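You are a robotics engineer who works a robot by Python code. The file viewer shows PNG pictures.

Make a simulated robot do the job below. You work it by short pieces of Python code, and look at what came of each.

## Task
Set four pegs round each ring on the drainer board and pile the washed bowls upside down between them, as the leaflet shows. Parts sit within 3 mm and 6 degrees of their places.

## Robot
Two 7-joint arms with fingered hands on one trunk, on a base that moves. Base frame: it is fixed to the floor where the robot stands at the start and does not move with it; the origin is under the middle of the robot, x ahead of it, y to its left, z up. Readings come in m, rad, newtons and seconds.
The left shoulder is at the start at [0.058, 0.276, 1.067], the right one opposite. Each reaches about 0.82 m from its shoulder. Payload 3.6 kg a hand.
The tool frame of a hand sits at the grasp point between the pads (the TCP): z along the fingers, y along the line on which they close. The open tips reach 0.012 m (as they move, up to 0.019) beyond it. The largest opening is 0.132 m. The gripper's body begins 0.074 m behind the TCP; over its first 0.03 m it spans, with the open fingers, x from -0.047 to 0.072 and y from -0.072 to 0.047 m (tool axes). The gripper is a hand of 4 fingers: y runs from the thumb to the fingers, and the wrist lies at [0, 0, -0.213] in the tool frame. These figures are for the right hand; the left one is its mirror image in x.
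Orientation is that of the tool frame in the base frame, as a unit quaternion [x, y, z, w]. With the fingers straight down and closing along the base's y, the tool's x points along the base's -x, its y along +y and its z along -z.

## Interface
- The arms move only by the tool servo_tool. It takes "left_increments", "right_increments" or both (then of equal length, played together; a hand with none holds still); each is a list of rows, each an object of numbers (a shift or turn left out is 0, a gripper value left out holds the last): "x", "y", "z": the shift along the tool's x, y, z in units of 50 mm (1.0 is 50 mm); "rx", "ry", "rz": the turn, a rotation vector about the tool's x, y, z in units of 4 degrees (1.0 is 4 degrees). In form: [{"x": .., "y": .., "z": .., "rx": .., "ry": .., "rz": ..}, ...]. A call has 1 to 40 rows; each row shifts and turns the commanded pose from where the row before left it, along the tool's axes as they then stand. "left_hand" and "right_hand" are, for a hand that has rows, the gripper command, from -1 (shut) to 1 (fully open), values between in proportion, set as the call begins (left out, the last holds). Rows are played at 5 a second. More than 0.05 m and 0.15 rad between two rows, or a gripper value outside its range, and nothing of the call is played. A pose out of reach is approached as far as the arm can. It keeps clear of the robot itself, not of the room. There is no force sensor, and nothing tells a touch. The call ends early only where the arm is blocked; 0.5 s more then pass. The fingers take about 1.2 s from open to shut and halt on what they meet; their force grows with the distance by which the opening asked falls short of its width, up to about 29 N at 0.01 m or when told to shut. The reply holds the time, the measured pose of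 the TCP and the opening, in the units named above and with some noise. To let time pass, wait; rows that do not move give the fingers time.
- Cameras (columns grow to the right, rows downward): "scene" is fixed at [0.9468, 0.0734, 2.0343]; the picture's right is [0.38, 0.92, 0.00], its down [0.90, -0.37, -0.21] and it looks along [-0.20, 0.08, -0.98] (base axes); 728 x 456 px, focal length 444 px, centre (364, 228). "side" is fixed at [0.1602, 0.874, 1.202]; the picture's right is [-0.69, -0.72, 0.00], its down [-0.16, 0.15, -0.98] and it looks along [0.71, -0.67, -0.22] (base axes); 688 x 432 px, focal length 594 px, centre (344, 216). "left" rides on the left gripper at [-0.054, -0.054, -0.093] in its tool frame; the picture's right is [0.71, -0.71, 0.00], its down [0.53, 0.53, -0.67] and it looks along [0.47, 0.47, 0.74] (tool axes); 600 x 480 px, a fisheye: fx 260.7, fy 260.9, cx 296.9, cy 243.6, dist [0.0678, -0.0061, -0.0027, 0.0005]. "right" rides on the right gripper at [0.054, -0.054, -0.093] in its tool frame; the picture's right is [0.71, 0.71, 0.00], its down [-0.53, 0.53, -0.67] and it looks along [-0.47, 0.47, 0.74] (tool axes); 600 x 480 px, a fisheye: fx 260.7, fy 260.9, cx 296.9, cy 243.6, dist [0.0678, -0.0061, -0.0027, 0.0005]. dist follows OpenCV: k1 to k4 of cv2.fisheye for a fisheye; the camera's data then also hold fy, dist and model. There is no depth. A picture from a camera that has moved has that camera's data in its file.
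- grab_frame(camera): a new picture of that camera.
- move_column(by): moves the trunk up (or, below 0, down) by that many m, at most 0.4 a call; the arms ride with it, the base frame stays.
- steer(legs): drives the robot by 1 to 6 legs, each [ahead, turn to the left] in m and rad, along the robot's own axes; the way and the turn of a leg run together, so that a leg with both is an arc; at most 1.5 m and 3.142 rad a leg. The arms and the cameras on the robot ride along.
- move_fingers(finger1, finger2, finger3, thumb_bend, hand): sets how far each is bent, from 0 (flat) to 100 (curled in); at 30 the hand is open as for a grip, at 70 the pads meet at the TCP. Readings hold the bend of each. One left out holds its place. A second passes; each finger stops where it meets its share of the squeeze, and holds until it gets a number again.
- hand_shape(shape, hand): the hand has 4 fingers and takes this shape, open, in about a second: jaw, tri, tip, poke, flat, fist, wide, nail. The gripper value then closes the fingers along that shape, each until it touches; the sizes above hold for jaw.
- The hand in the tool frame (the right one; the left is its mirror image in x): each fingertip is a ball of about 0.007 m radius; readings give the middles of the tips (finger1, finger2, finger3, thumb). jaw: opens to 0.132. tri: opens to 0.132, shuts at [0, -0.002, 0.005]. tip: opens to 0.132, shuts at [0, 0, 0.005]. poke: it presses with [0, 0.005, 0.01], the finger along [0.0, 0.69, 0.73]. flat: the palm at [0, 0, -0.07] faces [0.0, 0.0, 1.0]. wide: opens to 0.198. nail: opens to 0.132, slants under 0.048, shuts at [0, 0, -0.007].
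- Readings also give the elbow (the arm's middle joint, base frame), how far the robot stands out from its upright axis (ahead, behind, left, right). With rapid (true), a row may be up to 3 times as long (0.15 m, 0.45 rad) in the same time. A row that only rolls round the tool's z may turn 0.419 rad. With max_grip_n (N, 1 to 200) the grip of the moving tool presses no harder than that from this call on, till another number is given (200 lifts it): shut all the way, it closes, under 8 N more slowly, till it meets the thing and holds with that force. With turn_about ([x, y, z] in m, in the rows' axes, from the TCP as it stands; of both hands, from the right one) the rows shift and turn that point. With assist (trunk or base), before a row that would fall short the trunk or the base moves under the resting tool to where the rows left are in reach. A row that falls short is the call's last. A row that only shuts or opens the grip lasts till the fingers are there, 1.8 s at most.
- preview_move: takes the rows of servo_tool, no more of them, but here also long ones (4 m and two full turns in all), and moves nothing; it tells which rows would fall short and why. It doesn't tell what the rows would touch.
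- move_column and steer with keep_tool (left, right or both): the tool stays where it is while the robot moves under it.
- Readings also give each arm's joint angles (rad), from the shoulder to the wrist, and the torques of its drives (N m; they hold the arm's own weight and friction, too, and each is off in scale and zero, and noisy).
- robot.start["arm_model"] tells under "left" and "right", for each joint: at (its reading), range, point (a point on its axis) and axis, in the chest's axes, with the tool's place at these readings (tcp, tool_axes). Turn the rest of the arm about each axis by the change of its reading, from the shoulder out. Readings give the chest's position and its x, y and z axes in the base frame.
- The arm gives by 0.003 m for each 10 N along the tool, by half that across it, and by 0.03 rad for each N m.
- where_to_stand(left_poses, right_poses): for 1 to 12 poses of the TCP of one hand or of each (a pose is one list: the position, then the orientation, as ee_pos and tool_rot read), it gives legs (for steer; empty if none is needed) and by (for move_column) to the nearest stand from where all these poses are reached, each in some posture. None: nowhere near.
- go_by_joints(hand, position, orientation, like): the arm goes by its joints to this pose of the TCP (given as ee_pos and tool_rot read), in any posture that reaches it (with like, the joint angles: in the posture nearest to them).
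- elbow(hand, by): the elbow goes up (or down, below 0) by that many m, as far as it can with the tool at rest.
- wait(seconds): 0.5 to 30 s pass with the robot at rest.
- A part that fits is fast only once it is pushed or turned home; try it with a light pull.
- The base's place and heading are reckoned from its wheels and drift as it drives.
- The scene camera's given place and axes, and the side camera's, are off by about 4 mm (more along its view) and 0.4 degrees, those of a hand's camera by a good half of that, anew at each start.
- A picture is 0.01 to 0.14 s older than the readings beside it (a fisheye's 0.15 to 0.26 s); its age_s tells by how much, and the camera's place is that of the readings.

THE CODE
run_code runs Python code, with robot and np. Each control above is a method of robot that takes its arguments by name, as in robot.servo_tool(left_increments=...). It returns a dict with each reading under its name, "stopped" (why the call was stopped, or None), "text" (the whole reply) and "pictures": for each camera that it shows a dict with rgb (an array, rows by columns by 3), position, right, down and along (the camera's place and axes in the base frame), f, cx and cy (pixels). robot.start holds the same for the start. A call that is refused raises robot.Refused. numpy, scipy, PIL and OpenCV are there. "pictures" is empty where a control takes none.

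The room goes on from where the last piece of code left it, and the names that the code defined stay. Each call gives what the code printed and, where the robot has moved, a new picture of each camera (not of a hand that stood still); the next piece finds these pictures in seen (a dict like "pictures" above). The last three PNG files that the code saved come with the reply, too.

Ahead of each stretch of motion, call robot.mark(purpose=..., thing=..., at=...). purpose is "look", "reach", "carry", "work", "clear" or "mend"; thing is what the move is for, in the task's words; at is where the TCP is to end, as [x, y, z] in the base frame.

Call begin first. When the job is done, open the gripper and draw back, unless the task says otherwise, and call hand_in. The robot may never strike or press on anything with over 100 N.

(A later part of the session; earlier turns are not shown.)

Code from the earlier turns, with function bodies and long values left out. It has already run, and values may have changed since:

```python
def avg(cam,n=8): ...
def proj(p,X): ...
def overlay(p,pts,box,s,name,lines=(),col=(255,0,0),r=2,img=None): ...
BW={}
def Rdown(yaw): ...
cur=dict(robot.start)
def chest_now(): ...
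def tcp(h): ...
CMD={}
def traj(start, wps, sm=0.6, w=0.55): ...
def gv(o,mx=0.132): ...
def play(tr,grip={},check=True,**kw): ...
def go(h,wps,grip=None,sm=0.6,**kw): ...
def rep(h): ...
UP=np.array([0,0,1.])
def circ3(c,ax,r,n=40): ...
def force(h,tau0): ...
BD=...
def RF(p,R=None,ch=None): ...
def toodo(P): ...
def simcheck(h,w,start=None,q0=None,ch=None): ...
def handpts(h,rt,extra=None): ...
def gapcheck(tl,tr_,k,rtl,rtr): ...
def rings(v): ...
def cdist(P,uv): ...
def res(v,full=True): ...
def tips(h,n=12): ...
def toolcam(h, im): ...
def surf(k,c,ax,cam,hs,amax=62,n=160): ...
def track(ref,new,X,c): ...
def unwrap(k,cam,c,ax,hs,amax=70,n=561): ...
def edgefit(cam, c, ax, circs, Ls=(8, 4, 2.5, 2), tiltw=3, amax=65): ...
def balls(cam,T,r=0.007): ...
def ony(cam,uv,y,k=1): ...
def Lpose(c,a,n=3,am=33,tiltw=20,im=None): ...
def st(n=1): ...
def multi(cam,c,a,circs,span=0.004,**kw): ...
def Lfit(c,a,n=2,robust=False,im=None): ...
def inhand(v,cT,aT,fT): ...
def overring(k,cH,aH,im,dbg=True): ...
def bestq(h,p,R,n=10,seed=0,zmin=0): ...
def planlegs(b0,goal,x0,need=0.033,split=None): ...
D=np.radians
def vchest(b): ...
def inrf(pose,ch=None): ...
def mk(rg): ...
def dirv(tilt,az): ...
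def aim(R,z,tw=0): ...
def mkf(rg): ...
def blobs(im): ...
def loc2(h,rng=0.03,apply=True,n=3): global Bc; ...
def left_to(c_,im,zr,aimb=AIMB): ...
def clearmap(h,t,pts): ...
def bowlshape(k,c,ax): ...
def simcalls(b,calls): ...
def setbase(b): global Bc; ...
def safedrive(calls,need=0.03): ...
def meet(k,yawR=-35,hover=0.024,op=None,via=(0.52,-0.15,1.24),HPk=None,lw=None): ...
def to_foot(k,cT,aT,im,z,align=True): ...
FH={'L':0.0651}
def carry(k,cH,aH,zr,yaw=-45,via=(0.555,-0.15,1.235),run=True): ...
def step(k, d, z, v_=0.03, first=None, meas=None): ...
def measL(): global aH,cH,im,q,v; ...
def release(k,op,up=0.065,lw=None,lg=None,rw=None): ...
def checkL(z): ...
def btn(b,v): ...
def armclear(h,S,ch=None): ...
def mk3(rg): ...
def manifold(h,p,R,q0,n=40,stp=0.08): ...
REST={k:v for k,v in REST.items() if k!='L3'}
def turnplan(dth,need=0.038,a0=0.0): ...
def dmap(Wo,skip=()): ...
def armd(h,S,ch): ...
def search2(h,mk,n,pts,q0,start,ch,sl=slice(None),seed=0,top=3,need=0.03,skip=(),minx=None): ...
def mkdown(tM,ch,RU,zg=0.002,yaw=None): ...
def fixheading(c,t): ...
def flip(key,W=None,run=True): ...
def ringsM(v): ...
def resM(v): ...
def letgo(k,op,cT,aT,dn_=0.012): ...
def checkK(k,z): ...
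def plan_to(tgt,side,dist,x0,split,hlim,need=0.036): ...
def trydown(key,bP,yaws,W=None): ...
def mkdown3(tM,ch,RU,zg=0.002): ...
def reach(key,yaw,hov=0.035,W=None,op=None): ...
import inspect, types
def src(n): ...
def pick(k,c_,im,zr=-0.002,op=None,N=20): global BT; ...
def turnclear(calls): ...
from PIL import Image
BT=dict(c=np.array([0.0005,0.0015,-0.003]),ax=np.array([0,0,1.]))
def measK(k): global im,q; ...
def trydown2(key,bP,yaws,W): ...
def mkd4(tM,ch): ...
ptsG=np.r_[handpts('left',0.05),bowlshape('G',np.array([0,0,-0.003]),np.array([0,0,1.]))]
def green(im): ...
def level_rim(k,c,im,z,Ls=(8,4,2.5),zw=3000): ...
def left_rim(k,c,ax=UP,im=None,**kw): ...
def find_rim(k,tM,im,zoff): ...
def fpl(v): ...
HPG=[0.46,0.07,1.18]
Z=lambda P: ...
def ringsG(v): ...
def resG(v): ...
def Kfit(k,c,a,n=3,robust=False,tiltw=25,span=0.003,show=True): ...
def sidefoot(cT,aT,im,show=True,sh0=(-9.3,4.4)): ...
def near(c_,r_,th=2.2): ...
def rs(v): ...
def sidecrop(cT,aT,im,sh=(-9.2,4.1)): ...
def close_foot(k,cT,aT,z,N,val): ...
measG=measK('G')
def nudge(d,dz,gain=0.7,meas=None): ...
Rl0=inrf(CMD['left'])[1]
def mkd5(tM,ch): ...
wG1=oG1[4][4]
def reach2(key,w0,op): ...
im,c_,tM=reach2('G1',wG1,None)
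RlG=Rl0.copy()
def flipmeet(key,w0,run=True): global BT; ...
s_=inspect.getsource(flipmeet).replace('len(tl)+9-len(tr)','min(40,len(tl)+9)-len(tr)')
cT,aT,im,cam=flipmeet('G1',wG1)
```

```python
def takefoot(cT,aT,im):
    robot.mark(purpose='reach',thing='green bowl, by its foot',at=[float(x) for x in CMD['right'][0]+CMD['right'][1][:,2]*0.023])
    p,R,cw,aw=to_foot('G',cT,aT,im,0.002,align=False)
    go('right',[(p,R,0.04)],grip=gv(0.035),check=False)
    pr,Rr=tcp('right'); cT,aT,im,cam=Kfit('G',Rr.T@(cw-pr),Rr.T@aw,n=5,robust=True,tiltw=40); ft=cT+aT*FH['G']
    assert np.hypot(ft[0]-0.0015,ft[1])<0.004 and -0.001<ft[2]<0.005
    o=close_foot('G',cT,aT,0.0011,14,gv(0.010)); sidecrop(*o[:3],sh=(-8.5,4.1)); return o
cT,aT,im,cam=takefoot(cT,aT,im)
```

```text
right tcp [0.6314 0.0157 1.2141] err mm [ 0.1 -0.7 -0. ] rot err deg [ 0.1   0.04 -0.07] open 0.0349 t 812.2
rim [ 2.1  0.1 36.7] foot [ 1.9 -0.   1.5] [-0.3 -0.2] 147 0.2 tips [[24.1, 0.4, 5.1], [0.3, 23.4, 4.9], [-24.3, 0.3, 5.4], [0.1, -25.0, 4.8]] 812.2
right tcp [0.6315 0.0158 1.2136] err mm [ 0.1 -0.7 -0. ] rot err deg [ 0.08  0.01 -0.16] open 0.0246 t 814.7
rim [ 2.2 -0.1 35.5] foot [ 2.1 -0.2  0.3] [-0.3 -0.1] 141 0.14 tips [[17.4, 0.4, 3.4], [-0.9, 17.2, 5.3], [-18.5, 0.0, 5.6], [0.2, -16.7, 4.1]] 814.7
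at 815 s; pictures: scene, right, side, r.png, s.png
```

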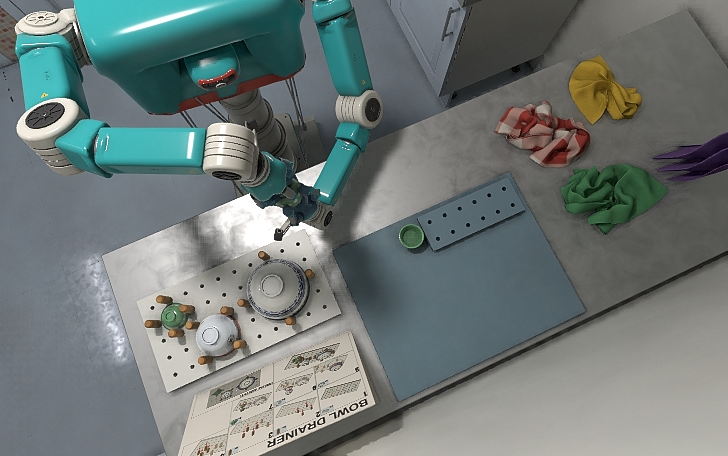

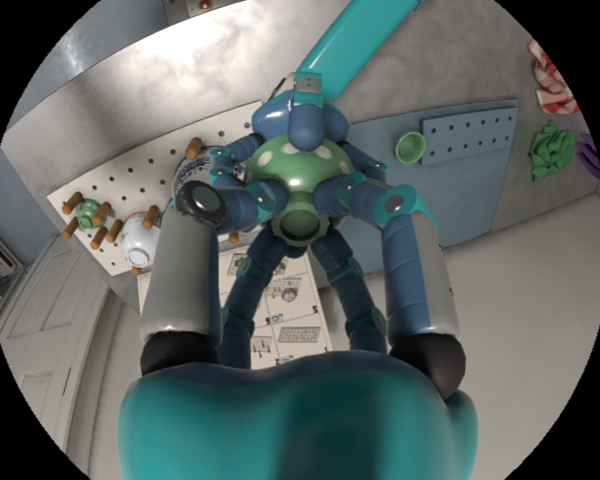

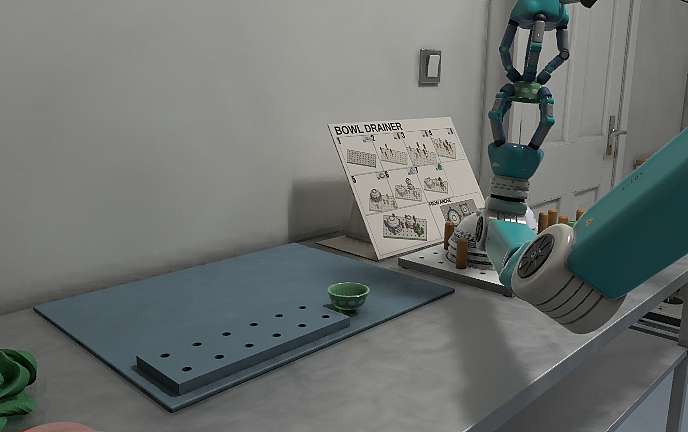

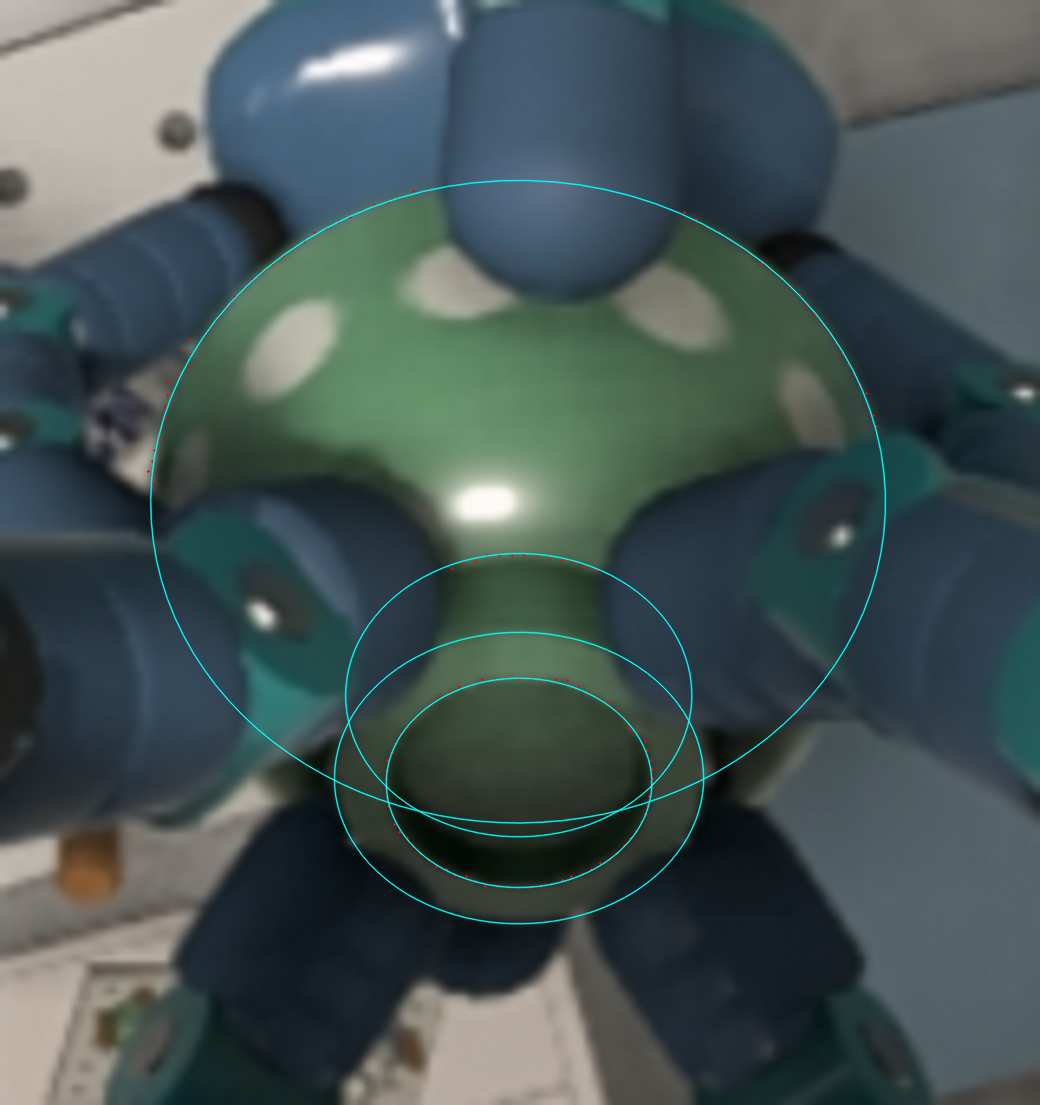

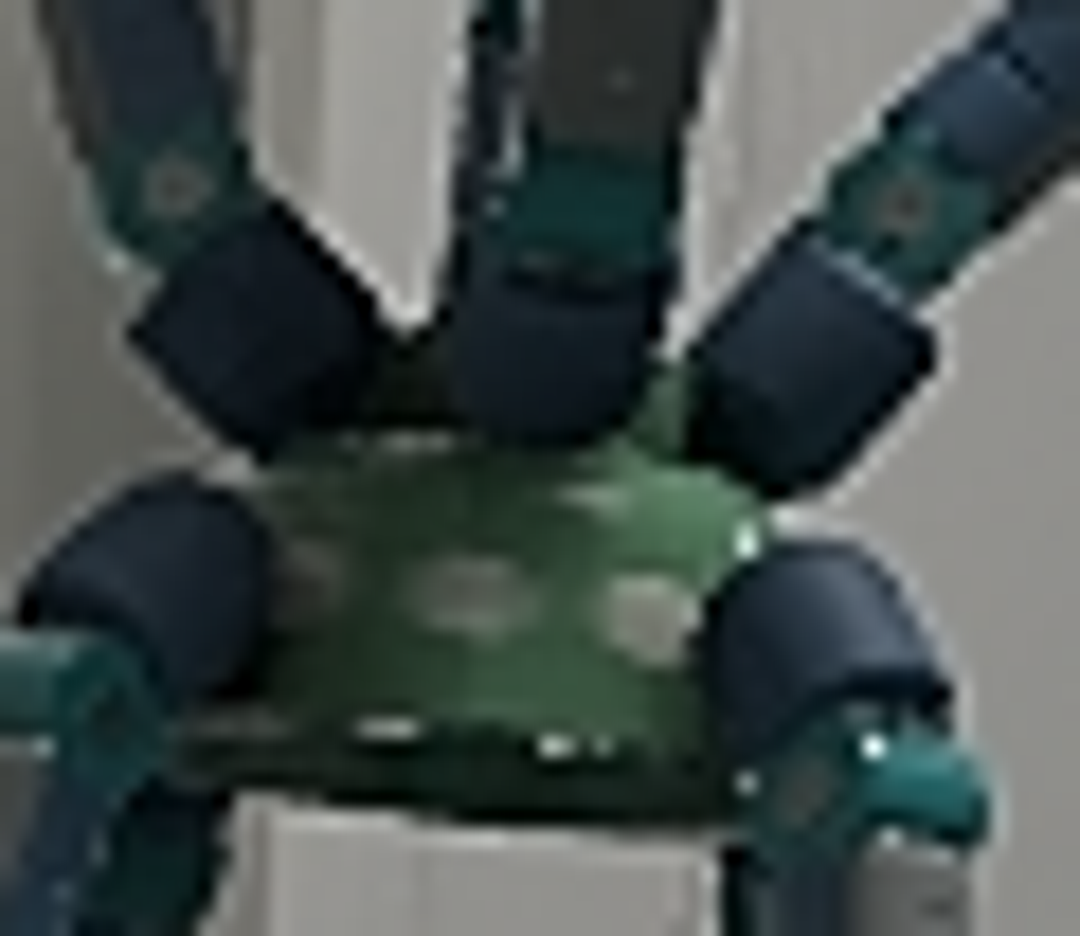

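```python
cH,aH,im,cam=letgo('G',0.084,cT,aT)
cH,aH,im,cam=Kfit('G',cH,aH,n=8,tiltw=40)
im2,b=loc2('right',rng=0.02)
carry('G',cH,aH,0.938,yaw=-44,via=(0.50,-0.12,1.225),run=False)
```

```text
0.0822
rim [ 2.3 -0.3 35.4] foot [ 2.3 -0.3  0.2] [-0.  -0.1] 161 0.16 tips [[17.4, 0.0, 4.3], [-0.1, 18.2, 4.9], [-18.5, 0.0, 5.6], [0.2, -17.4, 5.3]] 818.0
rim [ 2.3 -0.2 35.4] foot [ 2.3 -0.3  0.2] [ 0.  -0.1] 158 0.16 tips [[17.4, 0.0, 4.3], [-0.1, 18.2, 4.9], [-18.5, 0.0, 5.6], [0.2, -17.4, 5.3]] 818.0
right holes 13 0.13 [ 0.6655 -0.0157  0.8685  0.0152] was [ 0.6658 -0.0144  0.8674  0.0167] base [ 0.1781 -0.0131 -0.0597]
base [ 0.1781 -0.0131] -3.4 clearance 0.044
right margin 0.27 step 0.06 err 0.000 [ 1.43  0.87 -1.5   1.1   1.72 -1.36 -0.39] elbow min z 1.24
gap to left [0.022 0.023 0.025 0.031 0.034 0.034 0.037 0.036 0.044 0.062 0.084 0.106 0.126 0.145 0.166 0.175 0.187 0.202 0.218 0.236]
{'pileM': 0.052, 'pileG': 0.047, 'pegs': 0.027}
at 818 s; pictures: scene, left, side, r.png
```

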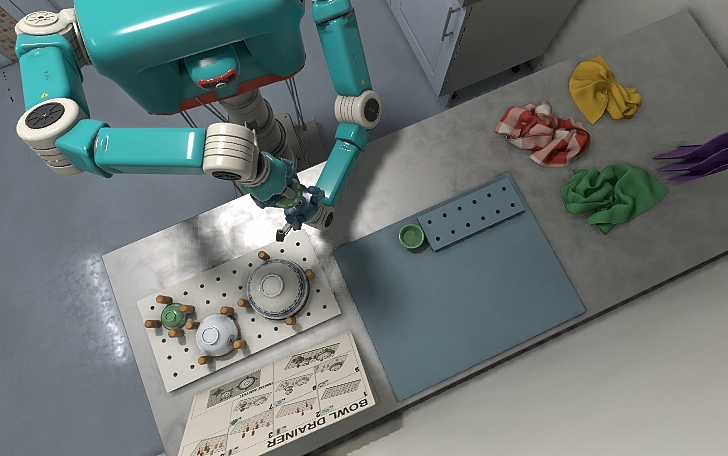

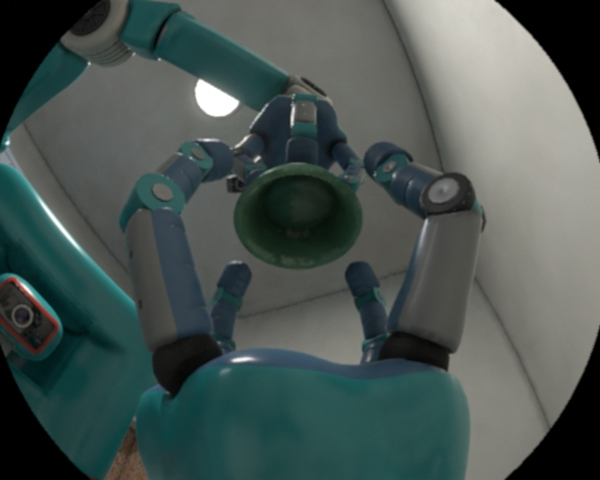

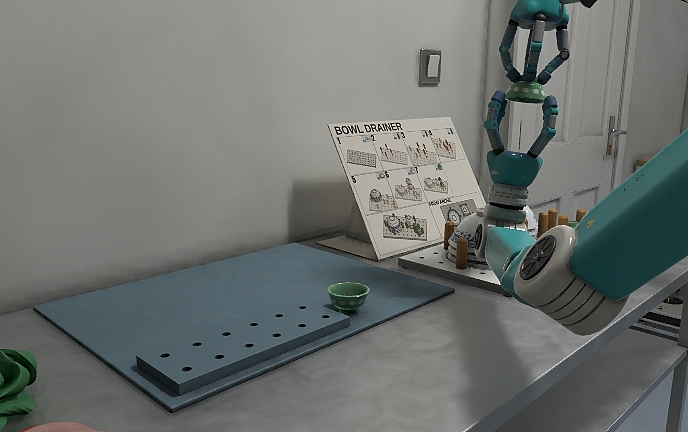

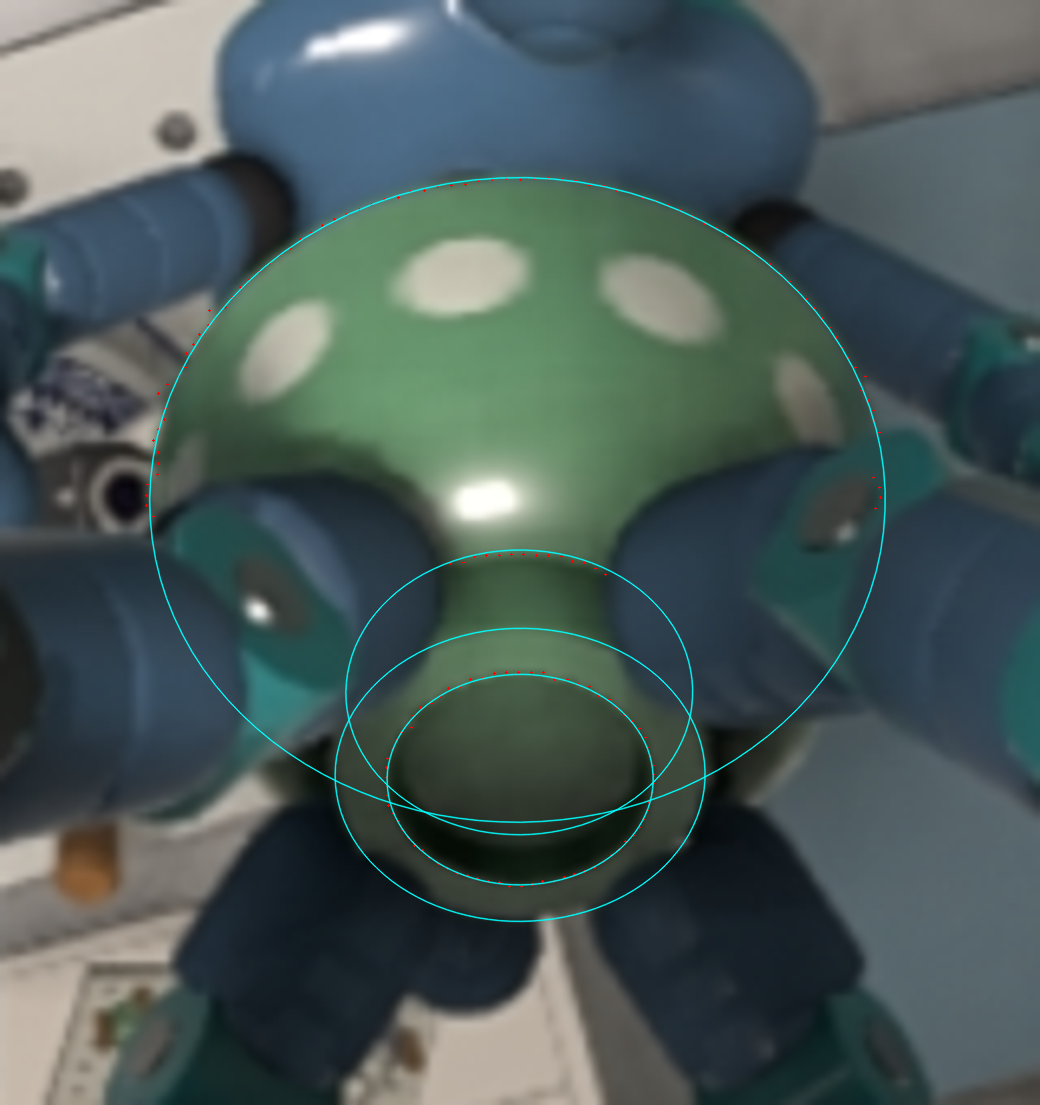

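```python
carry('G',cH,aH,0.938,yaw=-44,via=(0.50,-0.12,1.225))
d=measG()
```

```text
right margin 0.27 step 0.06 err 0.000 [ 1.43  0.87 -1.5   1.1   1.72 -1.36 -0.39] elbow min z 1.24
gap to left [0.022 0.023 0.025 0.031 0.034 0.034 0.037 0.036 0.044 0.062 0.084 0.106 0.126 0.145 0.166 0.175 0.187 0.202 0.218 0.236]
{'pileM': 0.052, 'pileG': 0.047, 'pegs': 0.027}
right tcp [ 0.7196 -0.3764  0.9739] err mm [ 0.9 -0.8  0.5] rot err deg [-0.13 -0.2  -0.2 ] open 0.0258 t 824.5
rim [ 2.5 -0.2 34.8] foot [ 2.6 -0.2 -0.4] [ 0.1 -0. ] 144 0.2 tips [[17.0, 0.4, 3.5], [-0.7, 17.7, 3.5], [-16.7, -0.4, 3.8], [0.3, -16.9, 3.6]] 824.5
holes 10 0.04 bowl-ring mm [ 1.2  0.7 68.1] tilt [-0.3  0.2] by arm alone [ 1.8 -0.1 71.1]
   fresh fit differs by (world) [-0.   0.1  0.6]  arm lag [ 0.9 -0.8  0.5]
at 825 s; pictures: scene, right, side, r.png
```

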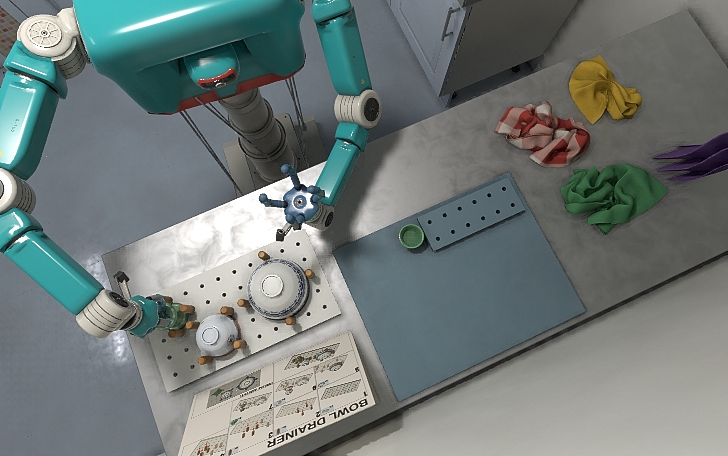

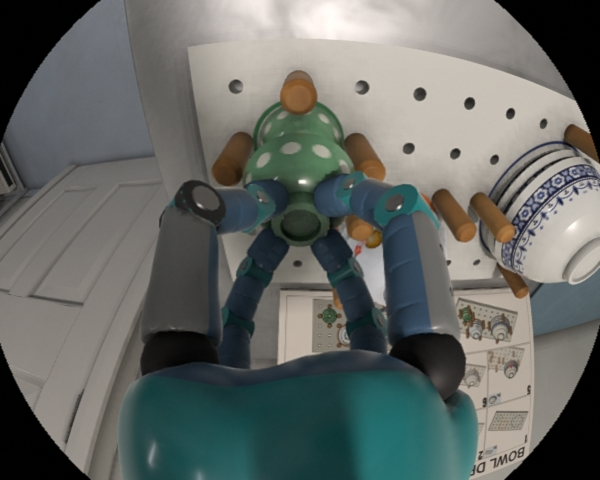

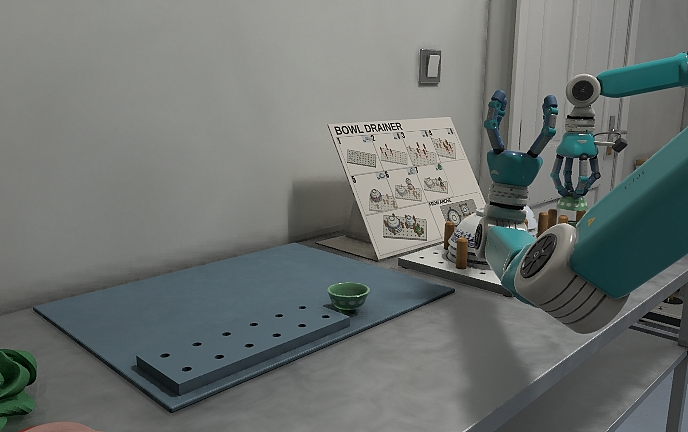

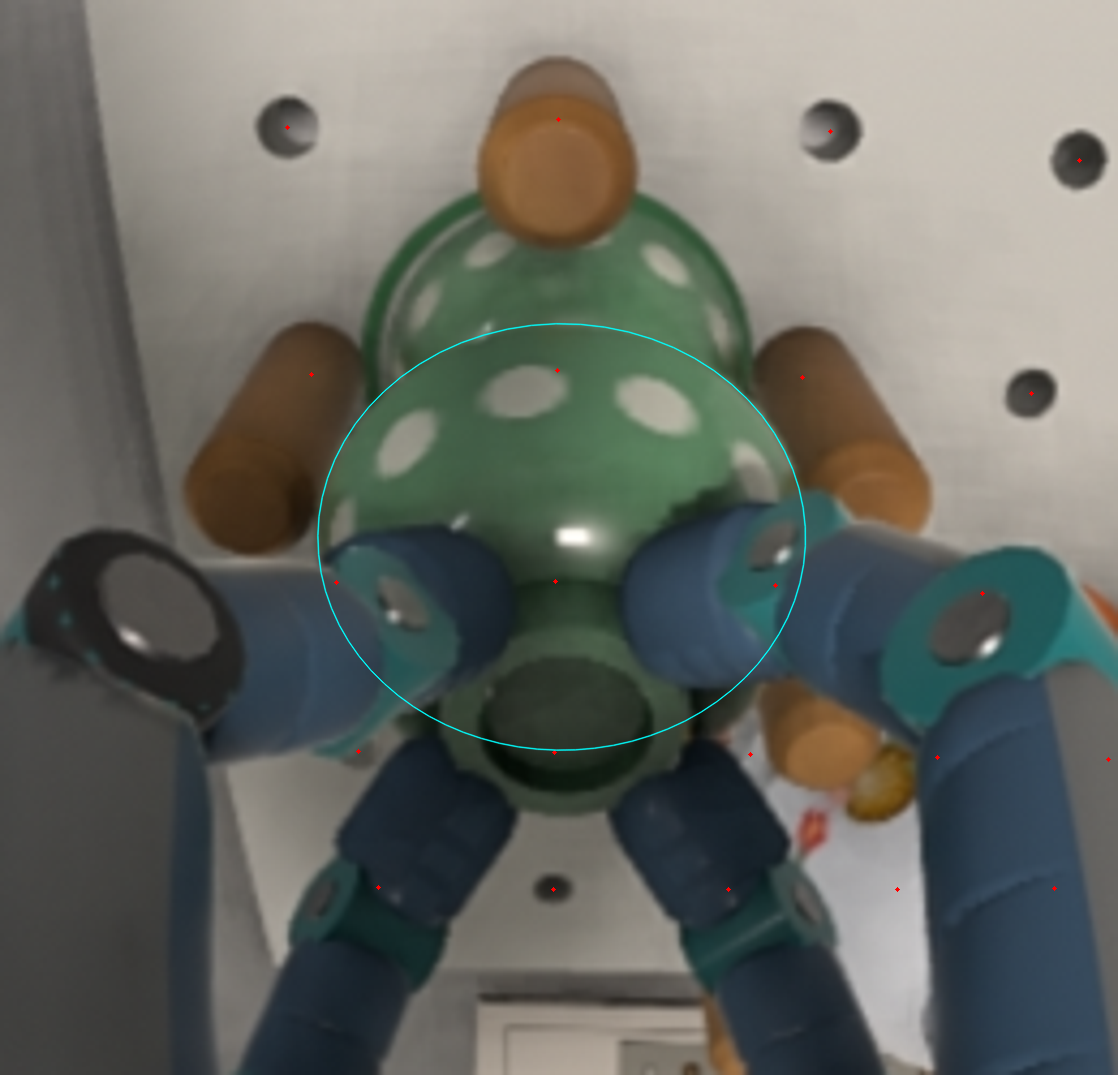

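```python
def thread(d,zs,bias=np.array([0.0003,0,0])):
    for z in zs:
        e_=d+bias
        if (d[2]<0.062 and np.abs(e_[:2]).max()>0.0019) or abs(cur['right_fingertips'][0][0])<0.0145: print('held up'); break
        d=nudge(e_*(np.hypot(*e_[:2])>0.0006),d[2]-z,0.6,measG)
    return d
d=thread(d,(0.060,0.051,0.036,0.021)); tau0=np.array(cur['right_joint torques'])
```

```text
rim [ 2.2 -0.2 35.1] foot [ 2.4 -0.  -0. ] [0.4 0.3] 135 0.16 tips [[16.2, 0.1, 4.6], [-0.7, 17.7, 3.5], [-16.7, -0.4, 3.8], [0.3, -16.9, 3.6]] 825.6
holes 10 0.05 bowl-ring mm [ 0.4 -1.3 60.3] tilt [-0.3  0.2] by arm alone [ 0.6 -1.3 63.1]
   fresh fit differs by (world) [ 0.1 -0.1  0.3]  arm lag [ 0.5 -1.7  0.6]
rim [ 2.4  0.  35. ] foot [ 2.4 -0.2 -0.2] [ 0.  -0.3] 141 0.17 tips [[17.4, 0.5, 3.7], [-0.7, 17.7, 3.5], [-16.7, -0.4, 3.8], [0.3, -16.9, 3.6]] 826.7
holes 10 0.04 bowl-ring mm [-1.  -0.7 50.9] tilt [-0.2  0.2] by arm alone [-1.1 -1.2 54.5]
   fresh fit differs by (world) [0.2 0.2 0.4]  arm lag [-0.6 -2.3  1.4]
rim [ 2.4 -0.  35. ] foot [ 2.4 -0.2 -0.1] [-0.  -0.2] 133 0.19 tips [[17.4, 0.5, 3.7], [-0.7, 17.7, 3.5], [-16.7, -0.4, 3.8], [0.3, -16.9, 3.6]] 828.0
holes 10 0.04 bowl-ring mm [-0.7 -0.3 36.9] tilt [-0.2  0.2] by arm alone [-0.8 -1.1 39.5]
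   fresh fit differs by (world) [0.1 0.2 0.4]  arm lag [-0.7 -2.7  1.3]
rim [ 2.3 -0.  35.1] foot [ 2.4 -0.1 -0.1] [ 0.1 -0.1] 123 0.17 tips [[17.4, 0.5, 3.7], [-0.7, 17.7, 3.5], [-16.7, -0.4, 3.8], [0.3, -16.9, 3.6]] 829.3
holes 10 0.05 bowl-ring mm [-0.1 -0.7 19.6] tilt [-0.1  0.2] by arm alone [-0.2 -1.  21.1]
   fresh fit differs by (world) [0.1 0.1 0.4]  arm lag [-0.2 -2.6 -1.2]
at 829 s; pictures: scene, right, side, r.png
```

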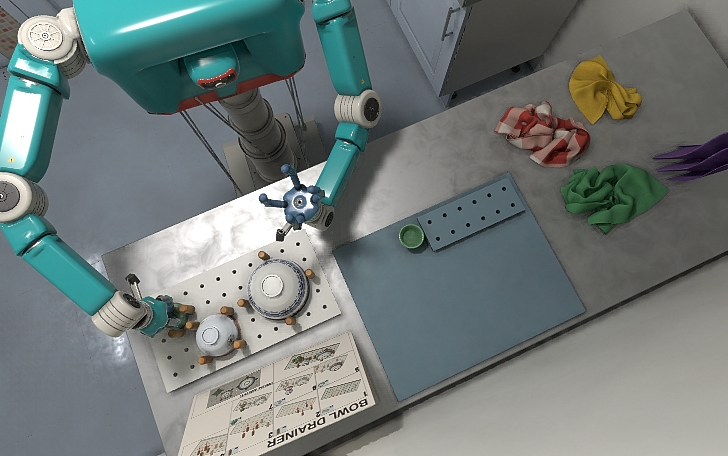

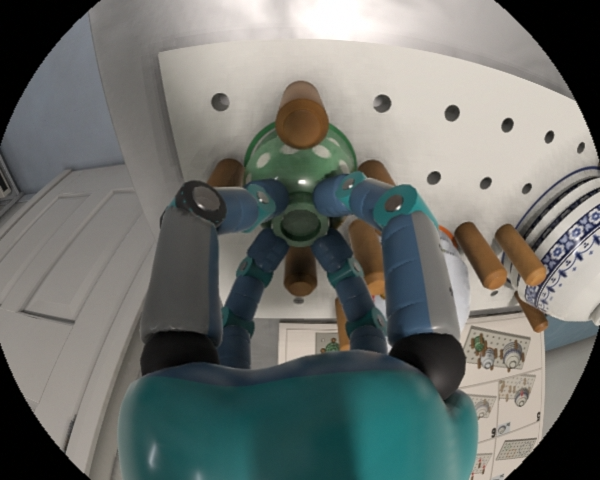

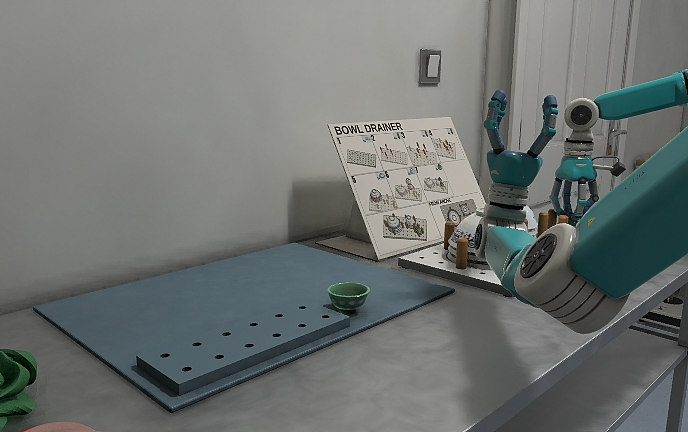

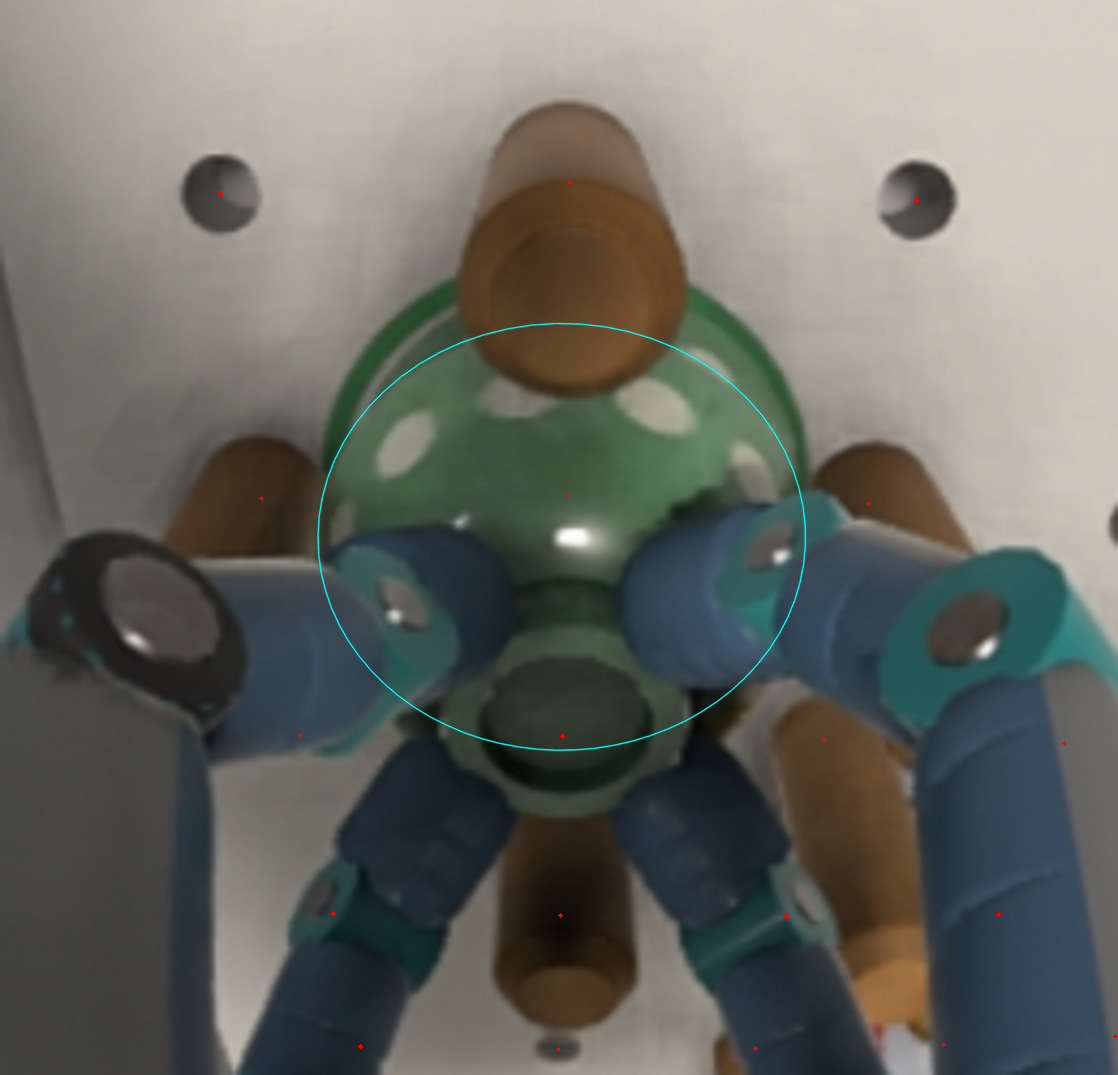

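```python
d=nudge(d-[-0.0002,0.0004,0],0.0065,0.7,measG); F=force('right',tau0); print(F.round(1))
if F[2]<2.5:
    d=nudge(d-[-0.0002,0.0004,0],0.003,0.5,measG); F=force('right',tau0); print(F.round(1))
```

```text
rim [ 2.6 -0.1 34.6] foot [ 2.6 -0.3 -0.6] [-0.  -0.4] 111 0.23 tips [[17.4, 0.5, 3.7], [-0.7, 17.7, 3.5], [-16.7, -0.4, 3.8], [0.3, -16.9, 3.6]] 830.2
holes 10 0.07 bowl-ring mm [-0.1  0.2 16. ] tilt [-0.2  0.2] by arm alone [ 0.5 -1.  19.2]
   fresh fit differs by (world) [-0.1  0.3  0.8]  arm lag [ 0.5 -3.4  3.4]
[0.7 0.2 4.1]
at 830 s; pictures: scene, side, r.png
```

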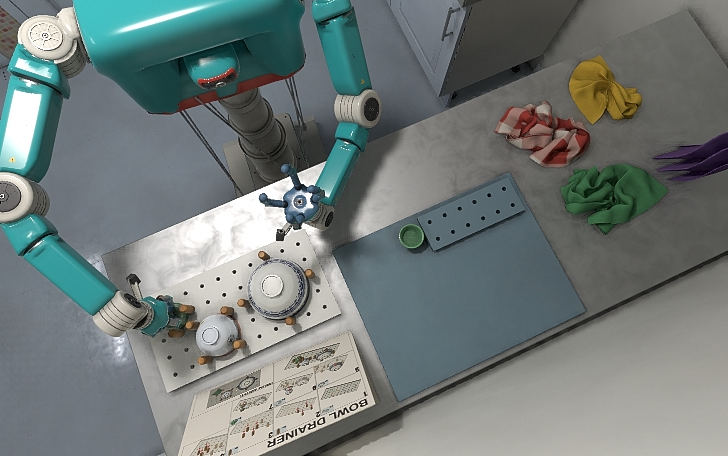

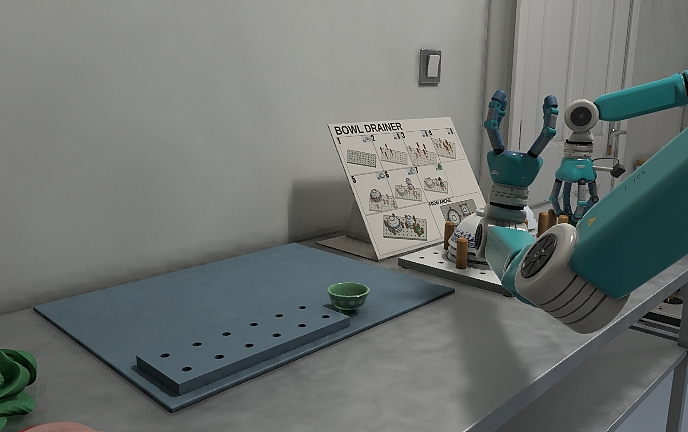

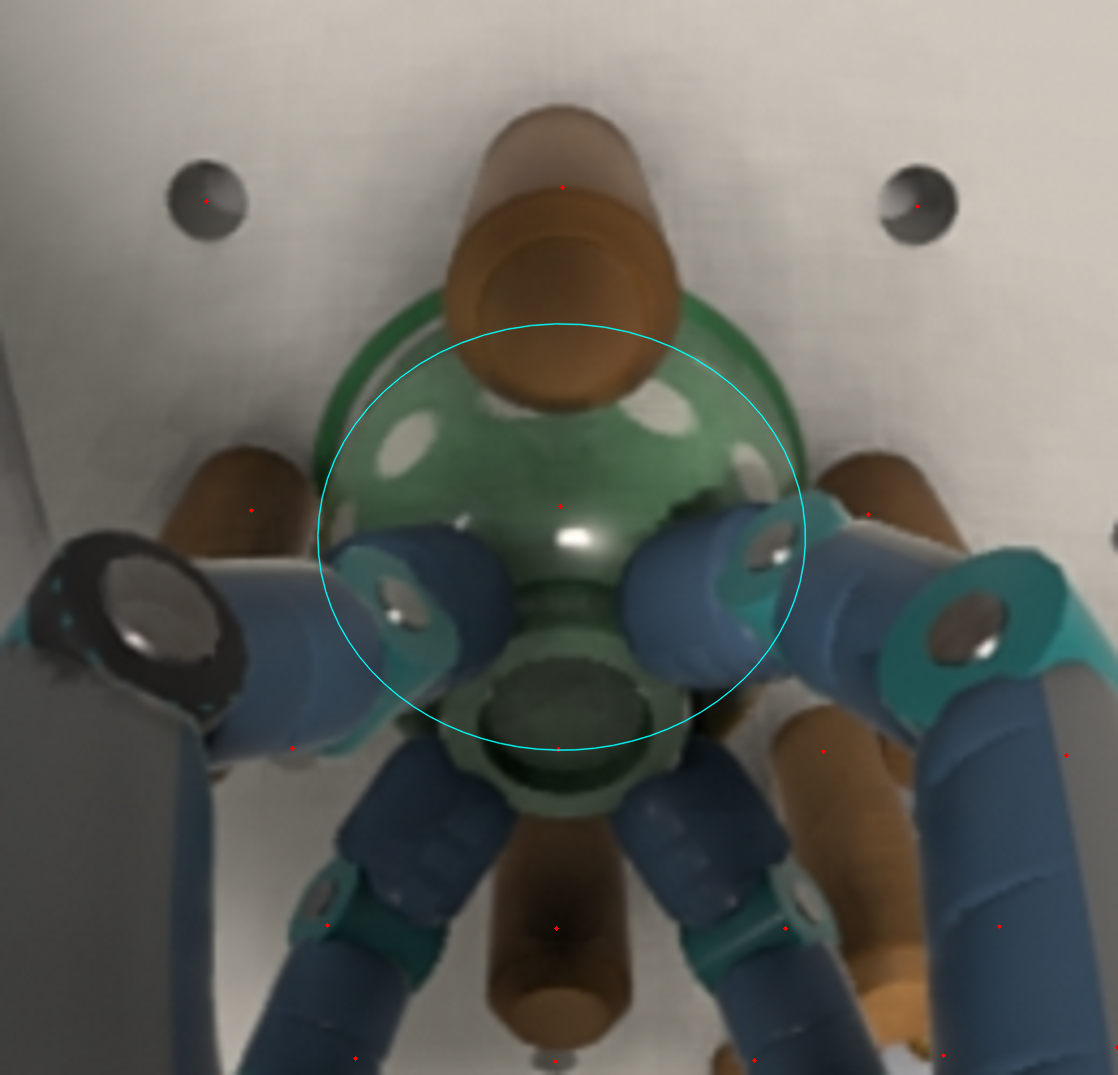

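```python
release('G',0.033,up=0.055); REST['pileG'][2]=0.921
q=checkK('G',0.016); im2,b=loc2('right',rng=0.02)
ch=chest_now(); qL=np.array(cur['left_joint angles']); Rl0=inrf(CMD['left'])[1]
oG2=search2('left',mkd5(toodo(BW['G2'][:3]),ch),150,ptsG,qL,CMD['left'],ch,sl=slice(0,-7),skip=('G2',),need=0.03,top=6,minx=0.5); print(len(oG2))
```

```text
right tcp [ 0.7175 -0.3761  0.9747] err mm [-0.2 -2.   1. ] rot err deg [-0.06 -0.16 -0.13] open 0.0339 t 833.9
placed: rim [-0.3  0.4 18.2] foot [-0.4  0.5 53.4] tilt [-0.2  0.2] 132 0.25 holes 11 0.04
right holes 12 0.47 [ 0.6657 -0.0158  0.8703  0.0122] was [ 0.6655 -0.0157  0.8674  0.0152] base [ 0.1789 -0.0131 -0.0566]
base [ 0.1789 -0.0131] -3.2 clearance 0.044
[0.5  0.1  0.08] arm 0.034 36 [[0.57, 0.21, 1.24], [0.56, 0.34, 1.13], [0.57, 0.32, 0.97], [0.58, 0.32, 0.93], [0.58, 0.32, 0.89]] [ 1.44  0.76 -1.83  0.97 -1.2   1.1   0.86] yaw 112
[0.5  0.11 0.08] arm 0.034 36 [[0.46, 0.12, 1.21], [0.6, 0.28, 1.11], [0.57, 0.32, 0.97], [0.58, 0.32, 0.93], [0.58, 0.32, 0.89]] [ 1.48  0.74 -1.94  0.97 -1.1   1.05  0.95] yaw 119
[0.44 0.1  0.08] arm 0.034 36 [[0.52, 0.14, 1.21], [0.5, 0.18, 1.06], [0.57, 0.32, 0.97], [0.58, 0.32, 0.93], [0.58, 0.32, 0.89]] [ 1.55  0.71 -2.12  0.96 -0.93  0.99  0.75] yaw 110
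[0.52 0.12 0.08] arm 0.034 36 [[0.49, 0.25, 1.24], [0.57, 0.24, 1.1], [0.57, 0.32, 0.97], [0.58, 0.32, 0.93], [0.58, 0.32, 0.89]] [ 1.48  0.75 -1.93  0.97 -1.11  1.06  0.86] yaw 113
[0.37 0.15 0.08] arm 0.034 36 [[0.5, 0.28, 1.21], [0.6, 0.2, 1.1], [0.57, 0.32, 0.97], [0.58, 0.32, 0.93], [0.58, 0.32, 0.89]] [ 1.43  0.76 -1.81  0.97 -1.22  1.11  0.25] yaw 77
[0.42 0.08 0.08] arm 0.034 36 [[0.52, 0.11, 1.21], [0.5, 0.2, 1.09], [0.57, 0.32, 0.97], [0.58, 0.32, 0.93], [0.58, 0.32, 0.89]] [ 1.39  0.77 -1.71  0.97 -1.3   1.15 -0.16] yaw 53
137
at 834 s; pictures: scene, right, side, r.png
```

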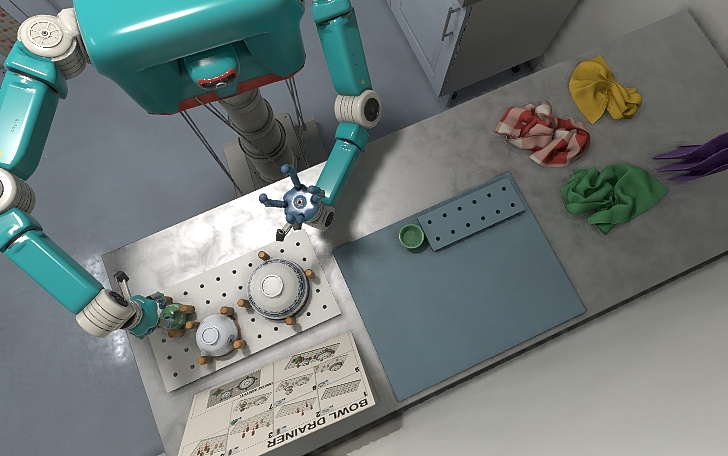

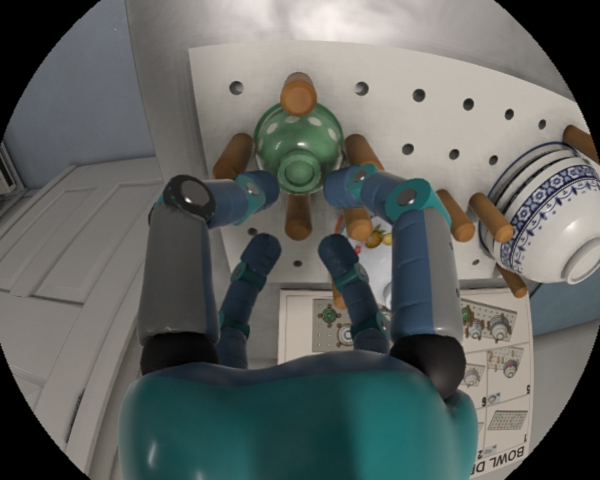

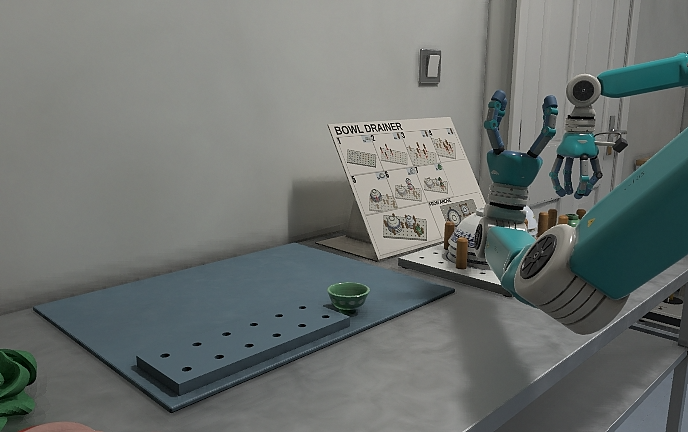

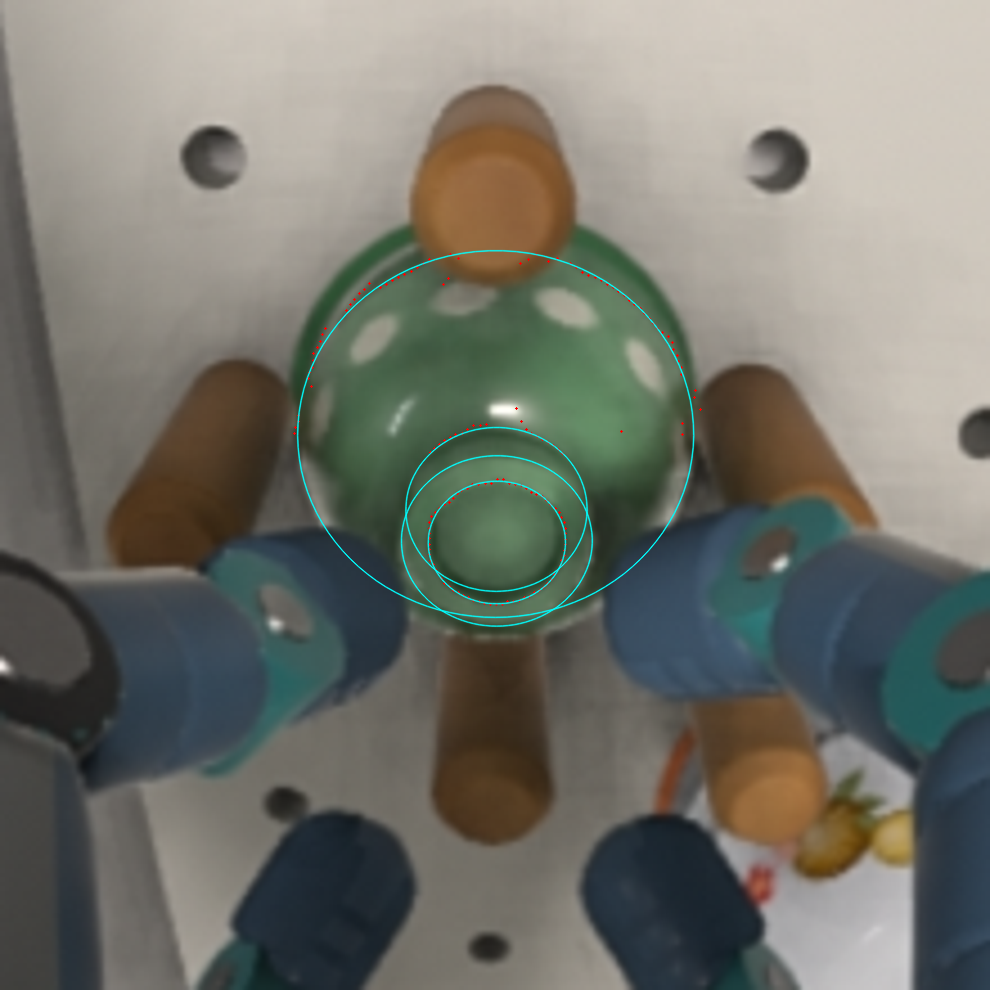

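```python
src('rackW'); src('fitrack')
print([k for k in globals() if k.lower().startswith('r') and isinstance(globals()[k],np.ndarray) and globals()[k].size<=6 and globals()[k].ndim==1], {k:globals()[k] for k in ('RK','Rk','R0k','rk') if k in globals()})
sd=avg('side',6); sc=avg('scene',6)
Image.fromarray(sd['rgb'][270:350,290:390]).resize((1200,960),Image.BICUBIC).save('s.png')
Image.fromarray(sc['rgb'][195:265,390:470]).resize((1120,980),Image.BICUBIC).save('c.png')
```

```text
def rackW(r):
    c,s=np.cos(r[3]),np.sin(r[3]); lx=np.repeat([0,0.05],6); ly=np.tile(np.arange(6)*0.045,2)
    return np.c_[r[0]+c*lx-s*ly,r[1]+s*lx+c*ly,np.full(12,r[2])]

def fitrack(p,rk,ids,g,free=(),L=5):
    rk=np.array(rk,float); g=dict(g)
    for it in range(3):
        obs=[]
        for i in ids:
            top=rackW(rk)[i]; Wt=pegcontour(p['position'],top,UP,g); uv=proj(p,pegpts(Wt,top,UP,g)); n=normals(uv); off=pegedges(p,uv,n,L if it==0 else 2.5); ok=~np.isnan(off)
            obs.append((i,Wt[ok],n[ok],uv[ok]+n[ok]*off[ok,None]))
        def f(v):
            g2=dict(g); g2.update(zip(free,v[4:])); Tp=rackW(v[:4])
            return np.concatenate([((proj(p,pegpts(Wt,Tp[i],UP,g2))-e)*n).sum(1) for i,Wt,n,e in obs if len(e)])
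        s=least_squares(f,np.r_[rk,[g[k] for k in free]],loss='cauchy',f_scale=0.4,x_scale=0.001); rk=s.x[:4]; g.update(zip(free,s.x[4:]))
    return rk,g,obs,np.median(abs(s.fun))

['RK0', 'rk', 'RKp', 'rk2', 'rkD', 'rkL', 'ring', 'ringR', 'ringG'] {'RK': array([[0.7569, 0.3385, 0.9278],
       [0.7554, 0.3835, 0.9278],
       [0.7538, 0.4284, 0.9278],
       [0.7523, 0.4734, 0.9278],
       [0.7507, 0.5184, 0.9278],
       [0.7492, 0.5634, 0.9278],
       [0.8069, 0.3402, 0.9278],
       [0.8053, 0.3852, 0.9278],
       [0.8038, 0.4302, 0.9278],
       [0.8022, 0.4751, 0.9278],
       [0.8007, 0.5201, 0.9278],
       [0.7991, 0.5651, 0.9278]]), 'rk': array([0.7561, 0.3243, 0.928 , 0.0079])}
at 834 s; pictures: s.png, c.png
```

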